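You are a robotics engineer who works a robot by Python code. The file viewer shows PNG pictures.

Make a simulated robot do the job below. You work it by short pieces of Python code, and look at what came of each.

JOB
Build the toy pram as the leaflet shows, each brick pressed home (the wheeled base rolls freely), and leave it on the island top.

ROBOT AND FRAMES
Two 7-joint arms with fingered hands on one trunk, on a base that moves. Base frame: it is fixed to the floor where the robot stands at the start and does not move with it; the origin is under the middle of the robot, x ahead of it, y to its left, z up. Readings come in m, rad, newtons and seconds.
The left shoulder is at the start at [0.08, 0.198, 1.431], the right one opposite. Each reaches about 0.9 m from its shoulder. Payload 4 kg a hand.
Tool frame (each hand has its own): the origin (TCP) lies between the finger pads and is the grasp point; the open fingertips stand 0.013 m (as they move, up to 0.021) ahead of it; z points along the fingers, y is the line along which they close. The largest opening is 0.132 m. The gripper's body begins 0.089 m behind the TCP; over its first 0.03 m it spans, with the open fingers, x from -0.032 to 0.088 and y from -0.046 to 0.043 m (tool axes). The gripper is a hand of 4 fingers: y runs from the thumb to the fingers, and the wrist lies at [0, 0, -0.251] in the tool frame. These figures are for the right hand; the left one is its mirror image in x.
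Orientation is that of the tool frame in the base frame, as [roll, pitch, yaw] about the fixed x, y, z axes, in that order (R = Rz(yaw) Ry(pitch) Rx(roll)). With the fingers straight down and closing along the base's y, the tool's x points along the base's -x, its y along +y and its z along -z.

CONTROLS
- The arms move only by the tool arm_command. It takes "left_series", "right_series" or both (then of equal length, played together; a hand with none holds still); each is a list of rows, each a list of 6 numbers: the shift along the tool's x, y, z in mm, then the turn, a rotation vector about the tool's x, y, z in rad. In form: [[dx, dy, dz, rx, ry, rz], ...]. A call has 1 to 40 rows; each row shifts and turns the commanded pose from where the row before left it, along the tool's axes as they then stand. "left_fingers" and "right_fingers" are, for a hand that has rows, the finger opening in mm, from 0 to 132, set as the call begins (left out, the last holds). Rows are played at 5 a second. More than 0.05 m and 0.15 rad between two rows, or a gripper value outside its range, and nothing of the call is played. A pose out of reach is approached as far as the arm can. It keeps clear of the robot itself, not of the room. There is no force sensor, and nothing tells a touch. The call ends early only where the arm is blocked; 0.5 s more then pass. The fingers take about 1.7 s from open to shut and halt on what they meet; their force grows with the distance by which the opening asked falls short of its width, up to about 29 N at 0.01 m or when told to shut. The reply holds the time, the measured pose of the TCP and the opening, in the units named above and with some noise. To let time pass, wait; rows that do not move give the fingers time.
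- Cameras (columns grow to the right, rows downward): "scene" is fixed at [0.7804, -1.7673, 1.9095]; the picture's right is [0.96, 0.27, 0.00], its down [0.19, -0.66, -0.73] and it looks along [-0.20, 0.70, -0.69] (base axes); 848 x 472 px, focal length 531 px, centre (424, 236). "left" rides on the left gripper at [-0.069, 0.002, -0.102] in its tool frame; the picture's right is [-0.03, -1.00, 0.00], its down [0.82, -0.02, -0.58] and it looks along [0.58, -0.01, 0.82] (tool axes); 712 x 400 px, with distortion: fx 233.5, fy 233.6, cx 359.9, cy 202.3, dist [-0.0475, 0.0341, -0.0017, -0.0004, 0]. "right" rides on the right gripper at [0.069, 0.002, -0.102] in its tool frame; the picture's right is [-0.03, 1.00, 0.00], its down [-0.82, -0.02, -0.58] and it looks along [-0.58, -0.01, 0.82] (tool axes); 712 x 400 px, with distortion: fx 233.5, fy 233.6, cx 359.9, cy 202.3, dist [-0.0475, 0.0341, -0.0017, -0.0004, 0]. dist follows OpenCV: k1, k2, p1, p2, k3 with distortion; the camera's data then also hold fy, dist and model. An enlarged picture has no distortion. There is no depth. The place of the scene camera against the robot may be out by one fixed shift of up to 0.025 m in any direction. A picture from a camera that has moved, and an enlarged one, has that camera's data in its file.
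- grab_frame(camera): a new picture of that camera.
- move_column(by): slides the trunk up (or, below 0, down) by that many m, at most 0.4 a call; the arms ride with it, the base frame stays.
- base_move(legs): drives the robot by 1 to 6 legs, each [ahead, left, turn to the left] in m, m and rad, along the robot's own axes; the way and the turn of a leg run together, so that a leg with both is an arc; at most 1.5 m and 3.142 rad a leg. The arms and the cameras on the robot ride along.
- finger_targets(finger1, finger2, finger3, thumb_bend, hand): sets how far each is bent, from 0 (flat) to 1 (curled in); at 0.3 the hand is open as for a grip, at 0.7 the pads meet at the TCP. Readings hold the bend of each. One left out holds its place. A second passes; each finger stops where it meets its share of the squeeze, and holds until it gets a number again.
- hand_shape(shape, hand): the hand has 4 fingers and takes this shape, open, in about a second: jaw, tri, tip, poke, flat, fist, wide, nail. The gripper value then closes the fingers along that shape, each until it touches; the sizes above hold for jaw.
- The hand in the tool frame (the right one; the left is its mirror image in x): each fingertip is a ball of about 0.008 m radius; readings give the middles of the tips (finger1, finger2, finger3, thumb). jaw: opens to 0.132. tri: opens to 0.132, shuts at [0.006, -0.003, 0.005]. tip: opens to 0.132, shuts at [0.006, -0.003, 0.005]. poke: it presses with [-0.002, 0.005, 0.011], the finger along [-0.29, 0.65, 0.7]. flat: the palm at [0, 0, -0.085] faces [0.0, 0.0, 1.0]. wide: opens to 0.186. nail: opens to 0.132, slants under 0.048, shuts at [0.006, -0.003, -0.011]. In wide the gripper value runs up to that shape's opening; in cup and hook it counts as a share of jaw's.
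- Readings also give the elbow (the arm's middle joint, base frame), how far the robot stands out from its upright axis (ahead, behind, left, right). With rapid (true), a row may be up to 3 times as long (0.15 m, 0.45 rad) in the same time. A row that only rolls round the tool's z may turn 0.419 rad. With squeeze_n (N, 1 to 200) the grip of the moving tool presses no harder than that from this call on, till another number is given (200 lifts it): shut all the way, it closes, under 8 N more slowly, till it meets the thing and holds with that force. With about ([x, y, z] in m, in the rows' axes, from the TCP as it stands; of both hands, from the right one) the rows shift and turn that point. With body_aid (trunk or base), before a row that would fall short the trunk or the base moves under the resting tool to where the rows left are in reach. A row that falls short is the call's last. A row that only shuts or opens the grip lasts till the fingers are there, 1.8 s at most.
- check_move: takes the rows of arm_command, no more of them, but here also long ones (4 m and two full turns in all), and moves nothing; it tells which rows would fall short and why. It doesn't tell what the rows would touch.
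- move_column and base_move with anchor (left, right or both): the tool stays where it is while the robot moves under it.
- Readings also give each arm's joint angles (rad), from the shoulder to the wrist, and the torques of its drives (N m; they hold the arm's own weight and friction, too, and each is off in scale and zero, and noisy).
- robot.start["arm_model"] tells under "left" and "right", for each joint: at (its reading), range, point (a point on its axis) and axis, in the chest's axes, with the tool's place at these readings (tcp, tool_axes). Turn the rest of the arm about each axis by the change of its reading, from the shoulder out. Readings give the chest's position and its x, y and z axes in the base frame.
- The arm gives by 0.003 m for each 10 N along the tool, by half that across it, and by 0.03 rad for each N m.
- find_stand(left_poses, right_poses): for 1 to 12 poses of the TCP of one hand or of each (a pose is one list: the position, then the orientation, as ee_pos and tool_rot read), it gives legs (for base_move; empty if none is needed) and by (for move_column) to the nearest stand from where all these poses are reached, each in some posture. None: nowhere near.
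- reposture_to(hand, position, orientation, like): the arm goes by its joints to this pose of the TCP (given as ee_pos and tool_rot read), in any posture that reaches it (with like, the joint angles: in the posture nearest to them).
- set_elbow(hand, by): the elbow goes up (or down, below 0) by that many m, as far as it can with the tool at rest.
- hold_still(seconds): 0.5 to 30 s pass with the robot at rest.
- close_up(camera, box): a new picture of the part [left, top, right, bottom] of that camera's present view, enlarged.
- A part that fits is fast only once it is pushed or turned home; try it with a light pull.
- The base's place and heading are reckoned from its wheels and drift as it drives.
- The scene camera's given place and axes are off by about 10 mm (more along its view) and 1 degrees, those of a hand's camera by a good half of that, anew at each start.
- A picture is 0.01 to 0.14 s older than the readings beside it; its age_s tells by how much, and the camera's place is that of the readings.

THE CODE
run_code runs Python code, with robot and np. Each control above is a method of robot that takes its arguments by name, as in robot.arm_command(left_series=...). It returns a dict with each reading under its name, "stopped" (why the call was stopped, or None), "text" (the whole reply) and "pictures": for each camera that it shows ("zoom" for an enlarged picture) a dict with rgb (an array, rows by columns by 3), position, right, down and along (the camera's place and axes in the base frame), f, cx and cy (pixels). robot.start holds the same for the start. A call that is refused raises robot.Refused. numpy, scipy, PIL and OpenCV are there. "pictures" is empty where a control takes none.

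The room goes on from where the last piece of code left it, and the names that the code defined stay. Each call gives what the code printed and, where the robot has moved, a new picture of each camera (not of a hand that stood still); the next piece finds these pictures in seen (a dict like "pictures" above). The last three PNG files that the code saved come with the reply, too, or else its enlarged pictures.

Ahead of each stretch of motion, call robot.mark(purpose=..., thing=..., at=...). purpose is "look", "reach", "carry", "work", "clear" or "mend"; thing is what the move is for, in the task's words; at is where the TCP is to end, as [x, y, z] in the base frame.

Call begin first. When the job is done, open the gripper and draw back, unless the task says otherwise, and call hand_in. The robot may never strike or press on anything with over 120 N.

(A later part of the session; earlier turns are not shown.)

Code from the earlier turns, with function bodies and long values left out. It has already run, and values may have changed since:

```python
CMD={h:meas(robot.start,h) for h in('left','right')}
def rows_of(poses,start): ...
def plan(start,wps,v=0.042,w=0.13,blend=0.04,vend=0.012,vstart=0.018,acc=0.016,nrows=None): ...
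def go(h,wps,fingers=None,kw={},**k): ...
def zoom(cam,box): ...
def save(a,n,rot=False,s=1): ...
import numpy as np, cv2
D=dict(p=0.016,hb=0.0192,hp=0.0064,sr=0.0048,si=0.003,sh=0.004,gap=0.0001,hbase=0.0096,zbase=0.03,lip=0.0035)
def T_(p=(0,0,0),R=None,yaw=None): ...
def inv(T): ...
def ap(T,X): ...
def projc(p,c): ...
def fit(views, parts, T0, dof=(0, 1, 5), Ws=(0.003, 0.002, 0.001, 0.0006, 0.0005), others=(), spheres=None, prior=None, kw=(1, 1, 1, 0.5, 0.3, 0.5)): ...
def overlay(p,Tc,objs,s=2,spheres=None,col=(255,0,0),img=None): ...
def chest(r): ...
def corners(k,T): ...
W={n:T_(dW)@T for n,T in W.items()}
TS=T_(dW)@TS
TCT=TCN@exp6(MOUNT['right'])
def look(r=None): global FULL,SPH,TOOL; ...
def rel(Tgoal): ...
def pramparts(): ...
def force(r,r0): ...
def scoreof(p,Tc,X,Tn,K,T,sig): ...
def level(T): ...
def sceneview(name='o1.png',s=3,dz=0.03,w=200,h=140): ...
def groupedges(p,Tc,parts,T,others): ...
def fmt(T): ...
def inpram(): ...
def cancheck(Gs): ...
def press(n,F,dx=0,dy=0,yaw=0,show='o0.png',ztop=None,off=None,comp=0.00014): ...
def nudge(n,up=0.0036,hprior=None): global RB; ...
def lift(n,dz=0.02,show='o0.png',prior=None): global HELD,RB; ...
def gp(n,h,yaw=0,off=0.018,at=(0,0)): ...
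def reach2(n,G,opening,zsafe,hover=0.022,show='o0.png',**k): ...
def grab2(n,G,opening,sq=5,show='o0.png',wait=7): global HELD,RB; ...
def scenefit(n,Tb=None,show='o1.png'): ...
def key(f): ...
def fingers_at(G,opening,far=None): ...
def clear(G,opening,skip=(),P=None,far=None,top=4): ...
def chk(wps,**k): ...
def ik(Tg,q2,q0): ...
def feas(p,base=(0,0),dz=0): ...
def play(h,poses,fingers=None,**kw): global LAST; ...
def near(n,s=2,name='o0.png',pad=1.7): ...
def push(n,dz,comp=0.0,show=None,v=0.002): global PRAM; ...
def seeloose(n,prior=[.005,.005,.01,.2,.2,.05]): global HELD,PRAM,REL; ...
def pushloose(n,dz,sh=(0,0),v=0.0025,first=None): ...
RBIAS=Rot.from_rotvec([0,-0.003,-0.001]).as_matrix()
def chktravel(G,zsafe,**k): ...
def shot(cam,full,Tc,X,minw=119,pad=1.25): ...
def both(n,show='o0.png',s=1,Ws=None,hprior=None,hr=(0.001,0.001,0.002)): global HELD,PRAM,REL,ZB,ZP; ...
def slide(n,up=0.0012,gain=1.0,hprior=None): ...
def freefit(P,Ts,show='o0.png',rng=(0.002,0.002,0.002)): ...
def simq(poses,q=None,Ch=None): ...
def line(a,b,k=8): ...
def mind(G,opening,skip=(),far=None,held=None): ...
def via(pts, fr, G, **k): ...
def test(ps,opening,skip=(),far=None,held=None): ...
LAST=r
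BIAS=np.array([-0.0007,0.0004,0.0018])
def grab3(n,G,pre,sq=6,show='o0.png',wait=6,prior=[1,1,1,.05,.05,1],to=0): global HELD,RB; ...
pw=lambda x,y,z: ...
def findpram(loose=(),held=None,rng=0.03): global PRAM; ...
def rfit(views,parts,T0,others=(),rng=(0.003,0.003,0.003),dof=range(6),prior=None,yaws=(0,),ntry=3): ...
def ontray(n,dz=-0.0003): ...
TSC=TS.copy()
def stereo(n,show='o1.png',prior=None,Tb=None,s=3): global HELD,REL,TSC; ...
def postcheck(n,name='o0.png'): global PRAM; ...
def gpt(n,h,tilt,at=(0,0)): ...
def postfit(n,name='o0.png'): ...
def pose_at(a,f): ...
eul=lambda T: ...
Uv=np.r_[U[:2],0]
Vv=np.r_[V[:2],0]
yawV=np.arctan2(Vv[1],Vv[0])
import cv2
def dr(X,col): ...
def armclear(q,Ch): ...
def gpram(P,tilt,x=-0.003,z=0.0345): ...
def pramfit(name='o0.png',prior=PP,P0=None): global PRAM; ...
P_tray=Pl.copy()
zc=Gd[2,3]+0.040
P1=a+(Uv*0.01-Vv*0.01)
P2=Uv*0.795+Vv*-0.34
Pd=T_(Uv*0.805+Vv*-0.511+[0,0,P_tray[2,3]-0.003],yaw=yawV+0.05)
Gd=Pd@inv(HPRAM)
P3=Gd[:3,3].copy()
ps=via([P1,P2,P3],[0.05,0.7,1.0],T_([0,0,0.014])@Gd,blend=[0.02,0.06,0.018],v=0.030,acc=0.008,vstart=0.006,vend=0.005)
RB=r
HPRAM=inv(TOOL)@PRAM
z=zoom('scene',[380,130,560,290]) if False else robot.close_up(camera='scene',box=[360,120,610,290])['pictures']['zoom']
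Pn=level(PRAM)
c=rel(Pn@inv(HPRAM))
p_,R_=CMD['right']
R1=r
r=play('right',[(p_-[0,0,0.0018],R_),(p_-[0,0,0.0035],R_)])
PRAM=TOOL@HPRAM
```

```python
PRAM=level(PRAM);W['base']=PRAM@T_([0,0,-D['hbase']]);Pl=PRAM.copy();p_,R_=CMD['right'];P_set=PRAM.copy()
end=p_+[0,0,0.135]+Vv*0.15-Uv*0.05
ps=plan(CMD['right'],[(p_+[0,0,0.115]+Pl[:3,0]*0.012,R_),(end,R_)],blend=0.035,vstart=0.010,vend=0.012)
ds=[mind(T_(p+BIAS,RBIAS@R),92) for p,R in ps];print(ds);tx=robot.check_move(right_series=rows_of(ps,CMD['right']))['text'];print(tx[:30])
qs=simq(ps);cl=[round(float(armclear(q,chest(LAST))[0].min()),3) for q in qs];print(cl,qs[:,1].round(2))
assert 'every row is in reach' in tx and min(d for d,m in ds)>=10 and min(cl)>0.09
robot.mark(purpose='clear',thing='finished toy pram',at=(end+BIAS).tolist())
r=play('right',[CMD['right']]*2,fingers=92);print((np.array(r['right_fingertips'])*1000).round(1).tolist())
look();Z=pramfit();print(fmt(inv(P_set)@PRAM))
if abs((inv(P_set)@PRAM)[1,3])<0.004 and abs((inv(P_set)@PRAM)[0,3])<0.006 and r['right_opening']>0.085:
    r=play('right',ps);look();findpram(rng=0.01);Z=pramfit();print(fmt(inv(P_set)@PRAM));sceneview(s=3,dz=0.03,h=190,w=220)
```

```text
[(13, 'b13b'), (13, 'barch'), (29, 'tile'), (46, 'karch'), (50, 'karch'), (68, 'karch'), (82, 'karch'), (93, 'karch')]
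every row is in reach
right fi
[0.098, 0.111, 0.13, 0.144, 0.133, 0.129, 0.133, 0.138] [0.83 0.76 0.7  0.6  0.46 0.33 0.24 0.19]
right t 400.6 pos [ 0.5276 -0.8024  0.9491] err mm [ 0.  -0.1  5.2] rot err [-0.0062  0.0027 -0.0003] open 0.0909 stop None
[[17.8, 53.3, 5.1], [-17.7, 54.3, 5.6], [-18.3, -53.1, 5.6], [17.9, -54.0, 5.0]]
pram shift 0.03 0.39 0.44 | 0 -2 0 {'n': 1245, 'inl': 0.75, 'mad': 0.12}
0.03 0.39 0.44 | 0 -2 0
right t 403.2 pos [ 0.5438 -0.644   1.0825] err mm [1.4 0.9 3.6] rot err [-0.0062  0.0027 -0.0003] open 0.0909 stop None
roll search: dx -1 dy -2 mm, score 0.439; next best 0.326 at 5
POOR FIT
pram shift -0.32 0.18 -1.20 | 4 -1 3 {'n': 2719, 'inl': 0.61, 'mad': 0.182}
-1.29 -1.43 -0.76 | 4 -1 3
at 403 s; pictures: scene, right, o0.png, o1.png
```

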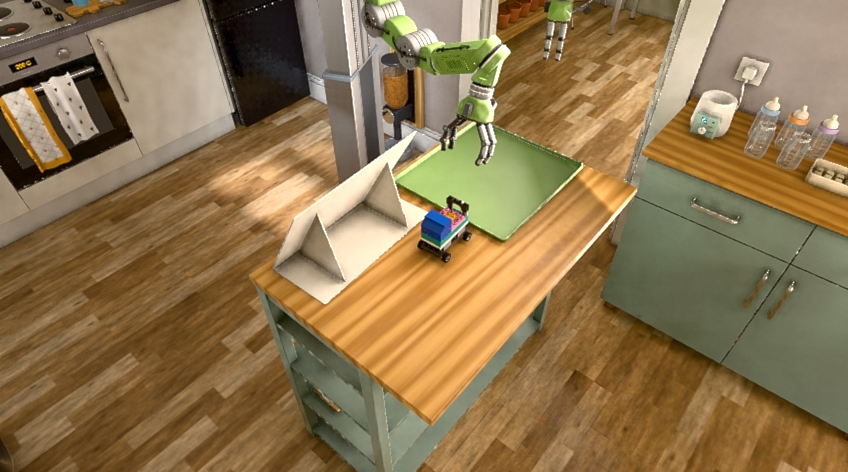

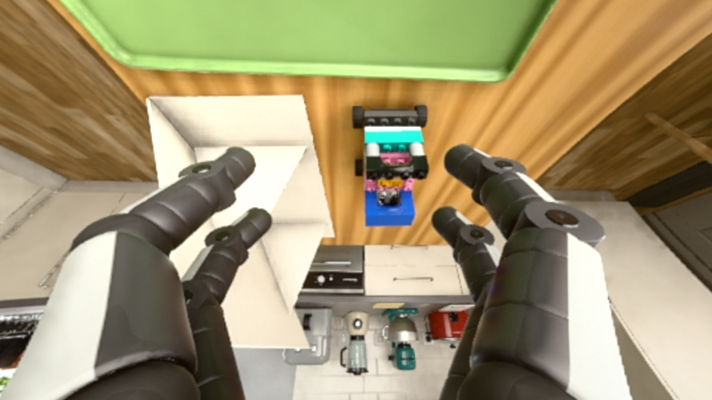

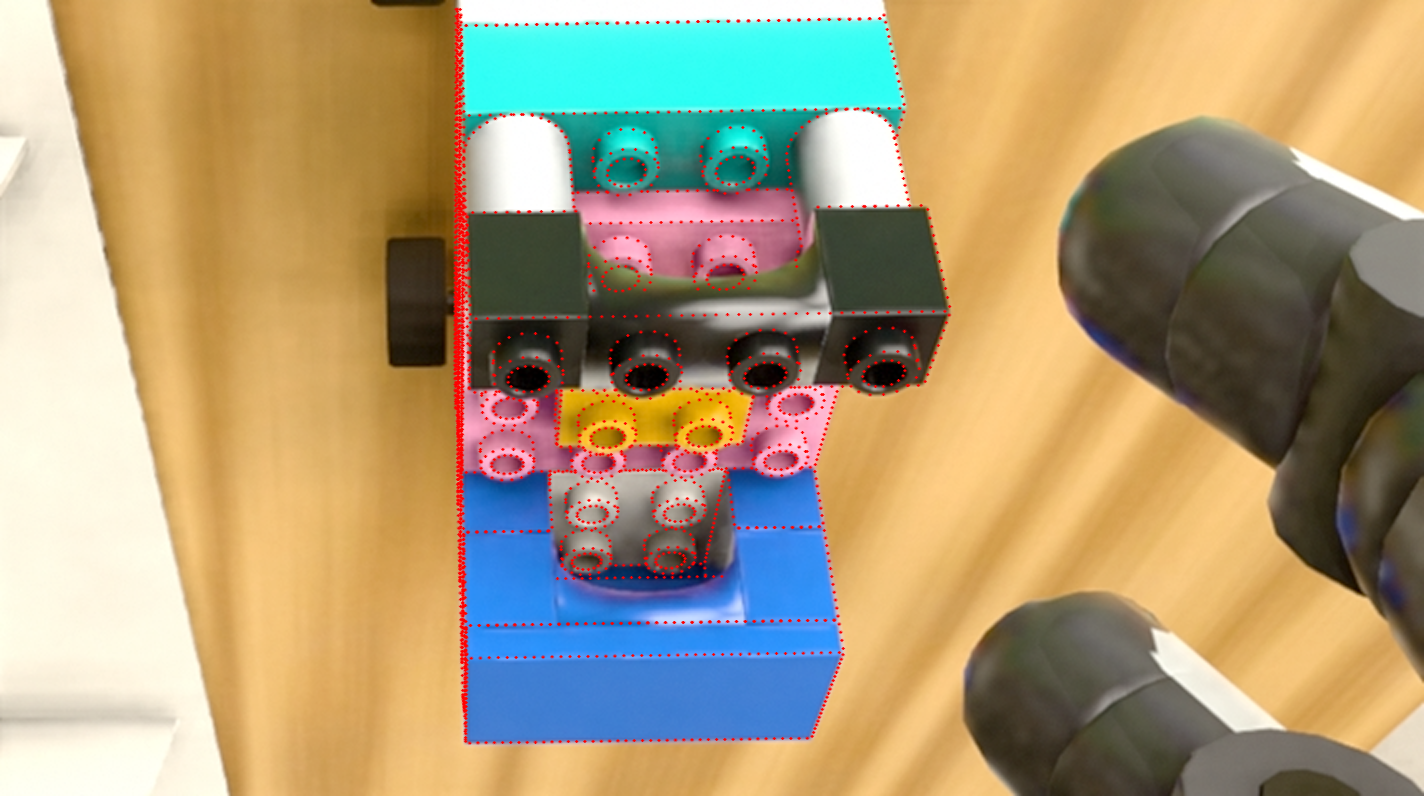

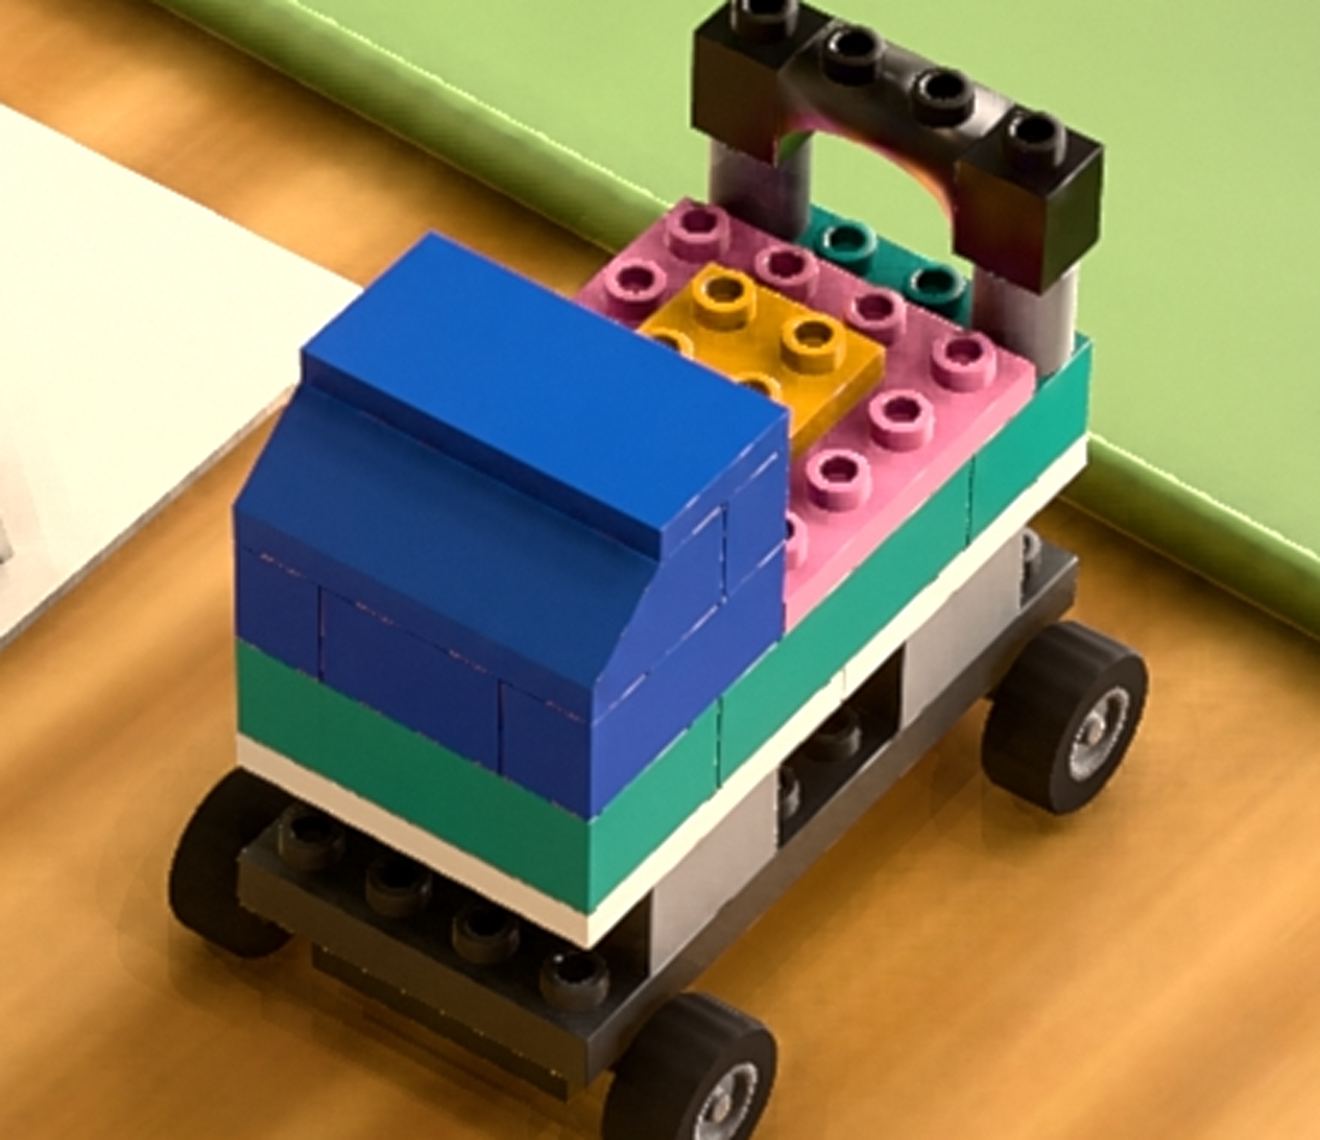

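```python
box=[375,165,517,275]
a=robot.close_up(camera='scene',box=box)['pictures']['zoom']
r=robot.hold_still(seconds=3)
b=robot.close_up(camera='scene',box=box)['pictures']['zoom']
g=lambda p:cv2.cvtColor(p['rgb'],cv2.COLOR_RGB2GRAY).astype(np.float32)
h,w=g(a).shape;print(h,w,'shift px',cv2.phaseCorrelate(g(a)[h//4:h*5//6,w*3//10:w*7//10],g(b)[h//4:h*5//6,w*3//10:w*7//10]))
F=robot.grab_frame(camera='scene')['pictures']['scene'];z=shot('scene',F,TS,np.array([PRAM[:3,3]+[0,0,0.035]]),minw=142)
parts=pramparts();X,Tn,K=groupedges(z,TSC,parts,PRAM,[])
gg=np.arange(-0.008,0.0081,0.001);_,aa,bb=max((float(scoreof(z,TSC@T_([aa,bb,0]),X,Tn,K,PRAM,1.0).mean()),aa,bb) for aa in gg for bb in gg);C=TSC@T_([aa,bb,0])
P,ip=fit([(z,C)],parts,PRAM,dof=(0,1,2,5),Ws=(0.0012,0.001,0.0008,0.0006),spheres=SPH,prior=[1,1,1,1,1,0.02]);print(aa,bb,fmt(inv(PRAM)@P),ip)
o=overlay(z,C,[(k,P@T) for k,T in parts],spheres=SPH,s=3);c=(projc(z,ap(inv(C),(P[:3,3]+[0,0,0.03])[None]))[0]*3).astype(int)
save(o[max(0,c[1]-640):c[1]+620,max(0,c[0]-600):c[0]+600],'o1.png')
Tc=TOOL@TCT;Z=shot('right',FULL,Tc,np.concatenate([corners(kk,PRAM@T) for kk,T in parts]),pad=1.15);save(overlay(Z,Tc,[(kk,PRAM@T) for kk,T in parts],spheres=SPH,s=2),'o0.png')
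```

```text
472 848 shift px ((0.005823678816625488, -0.007295448835975549), 0.996455078949163)
-0.001 0.002 1.52 0.84 -1.46 | -0 -0 1 {'n': 3068, 'inl': 0.58, 'mad': 0.214}
at 406 s; pictures: scene, o1.png, o0.png
```

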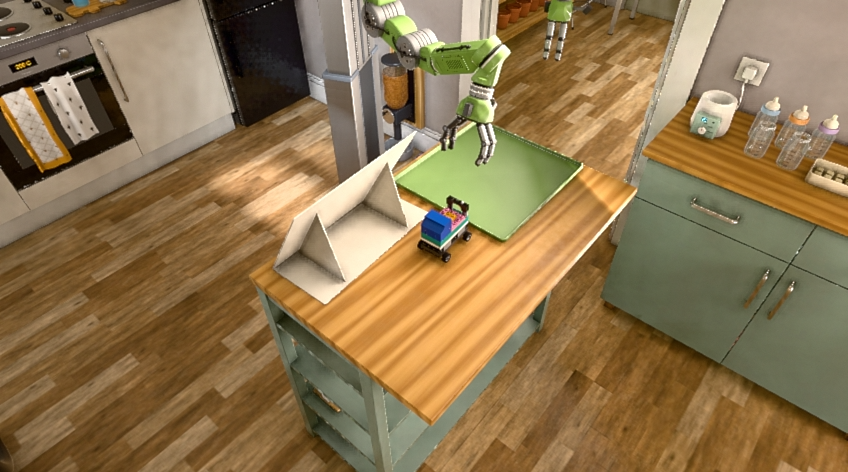

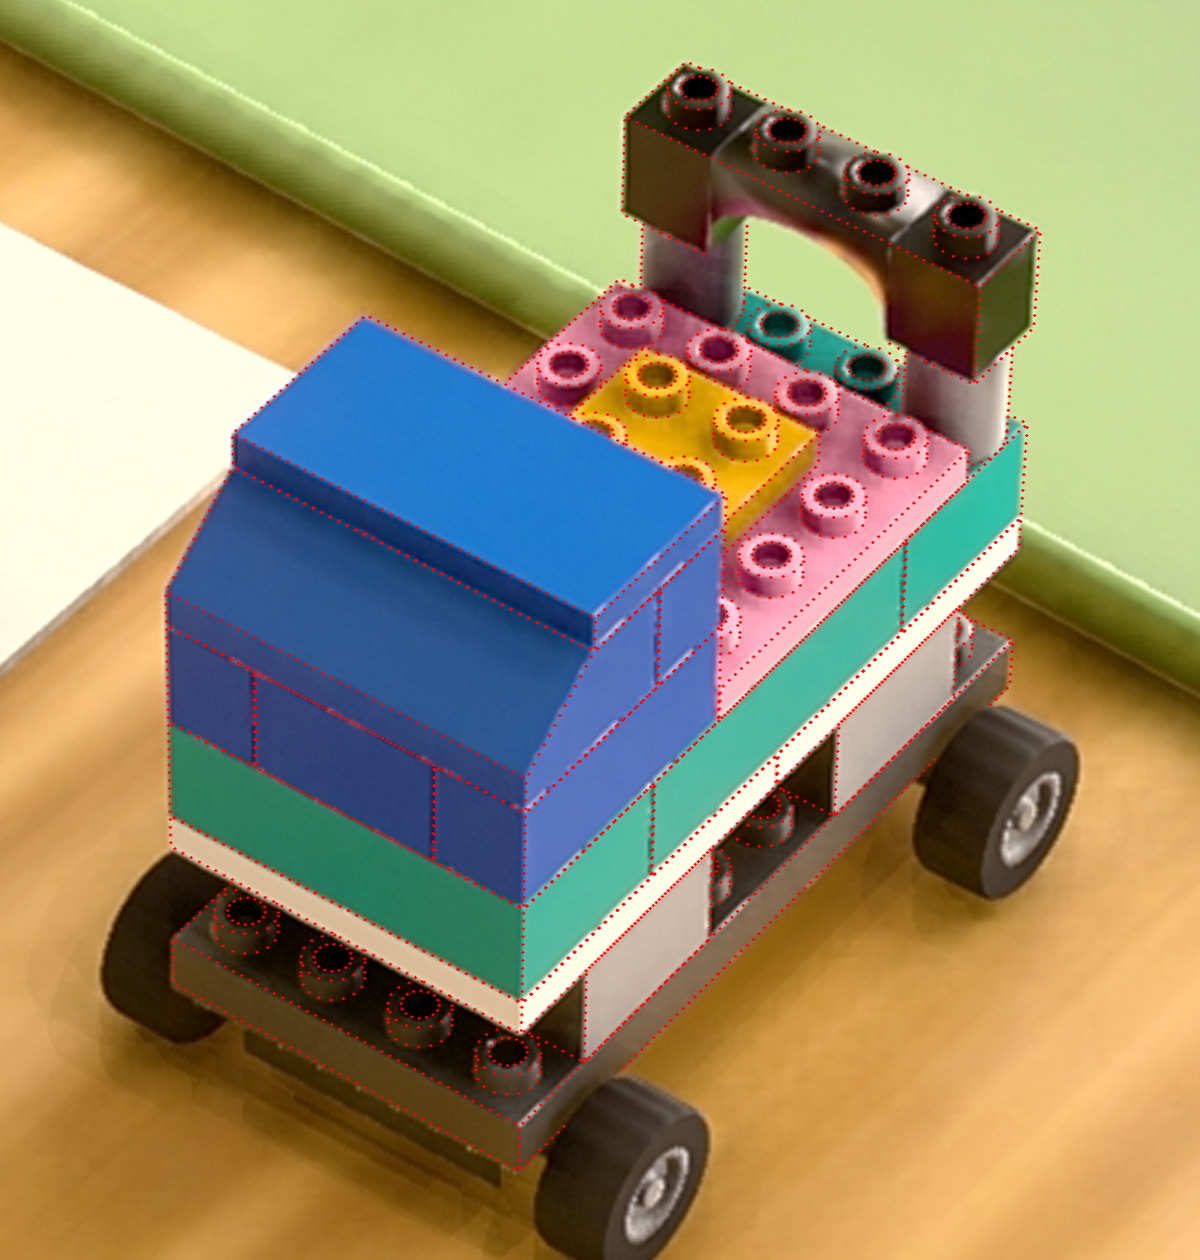

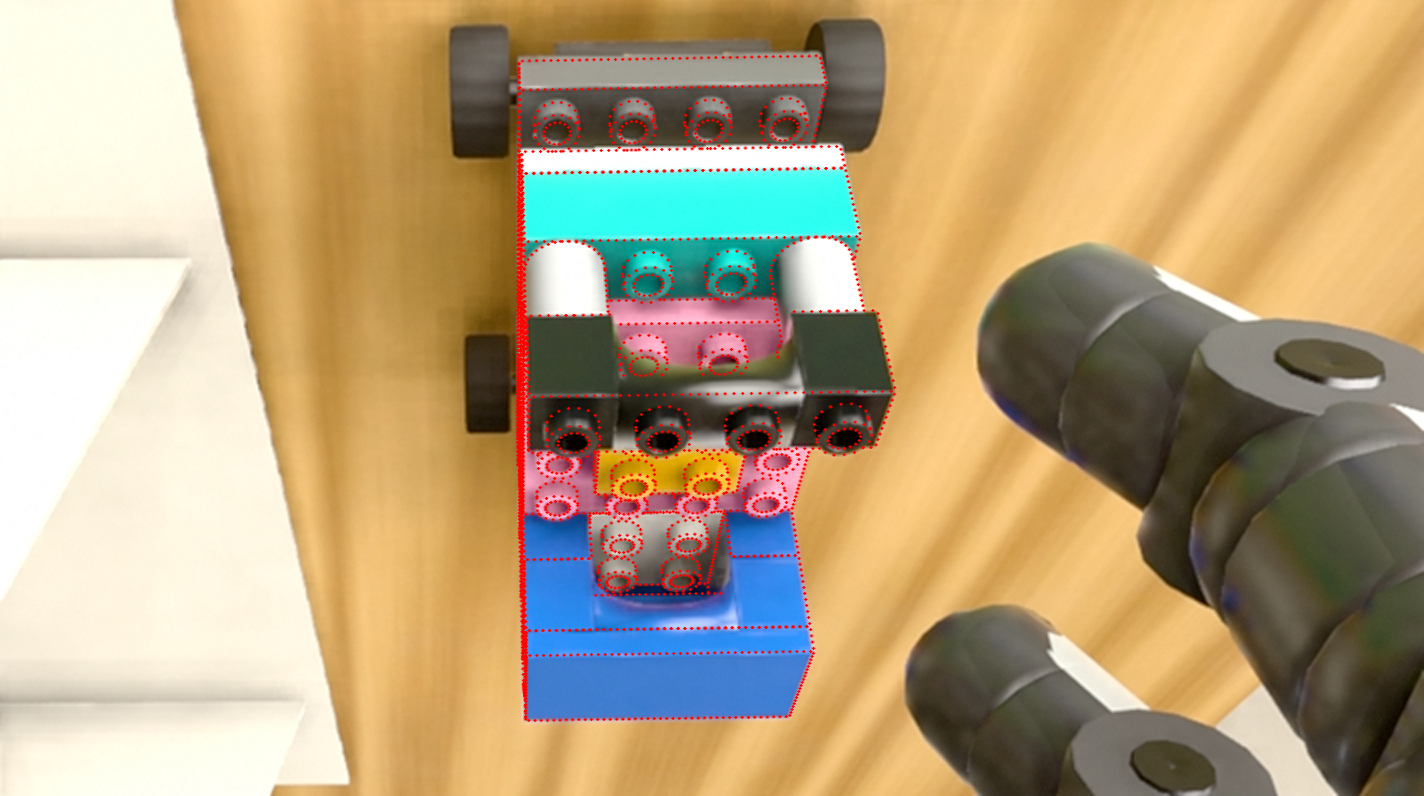

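Request:
hand_in()

```text
Handed in.
```

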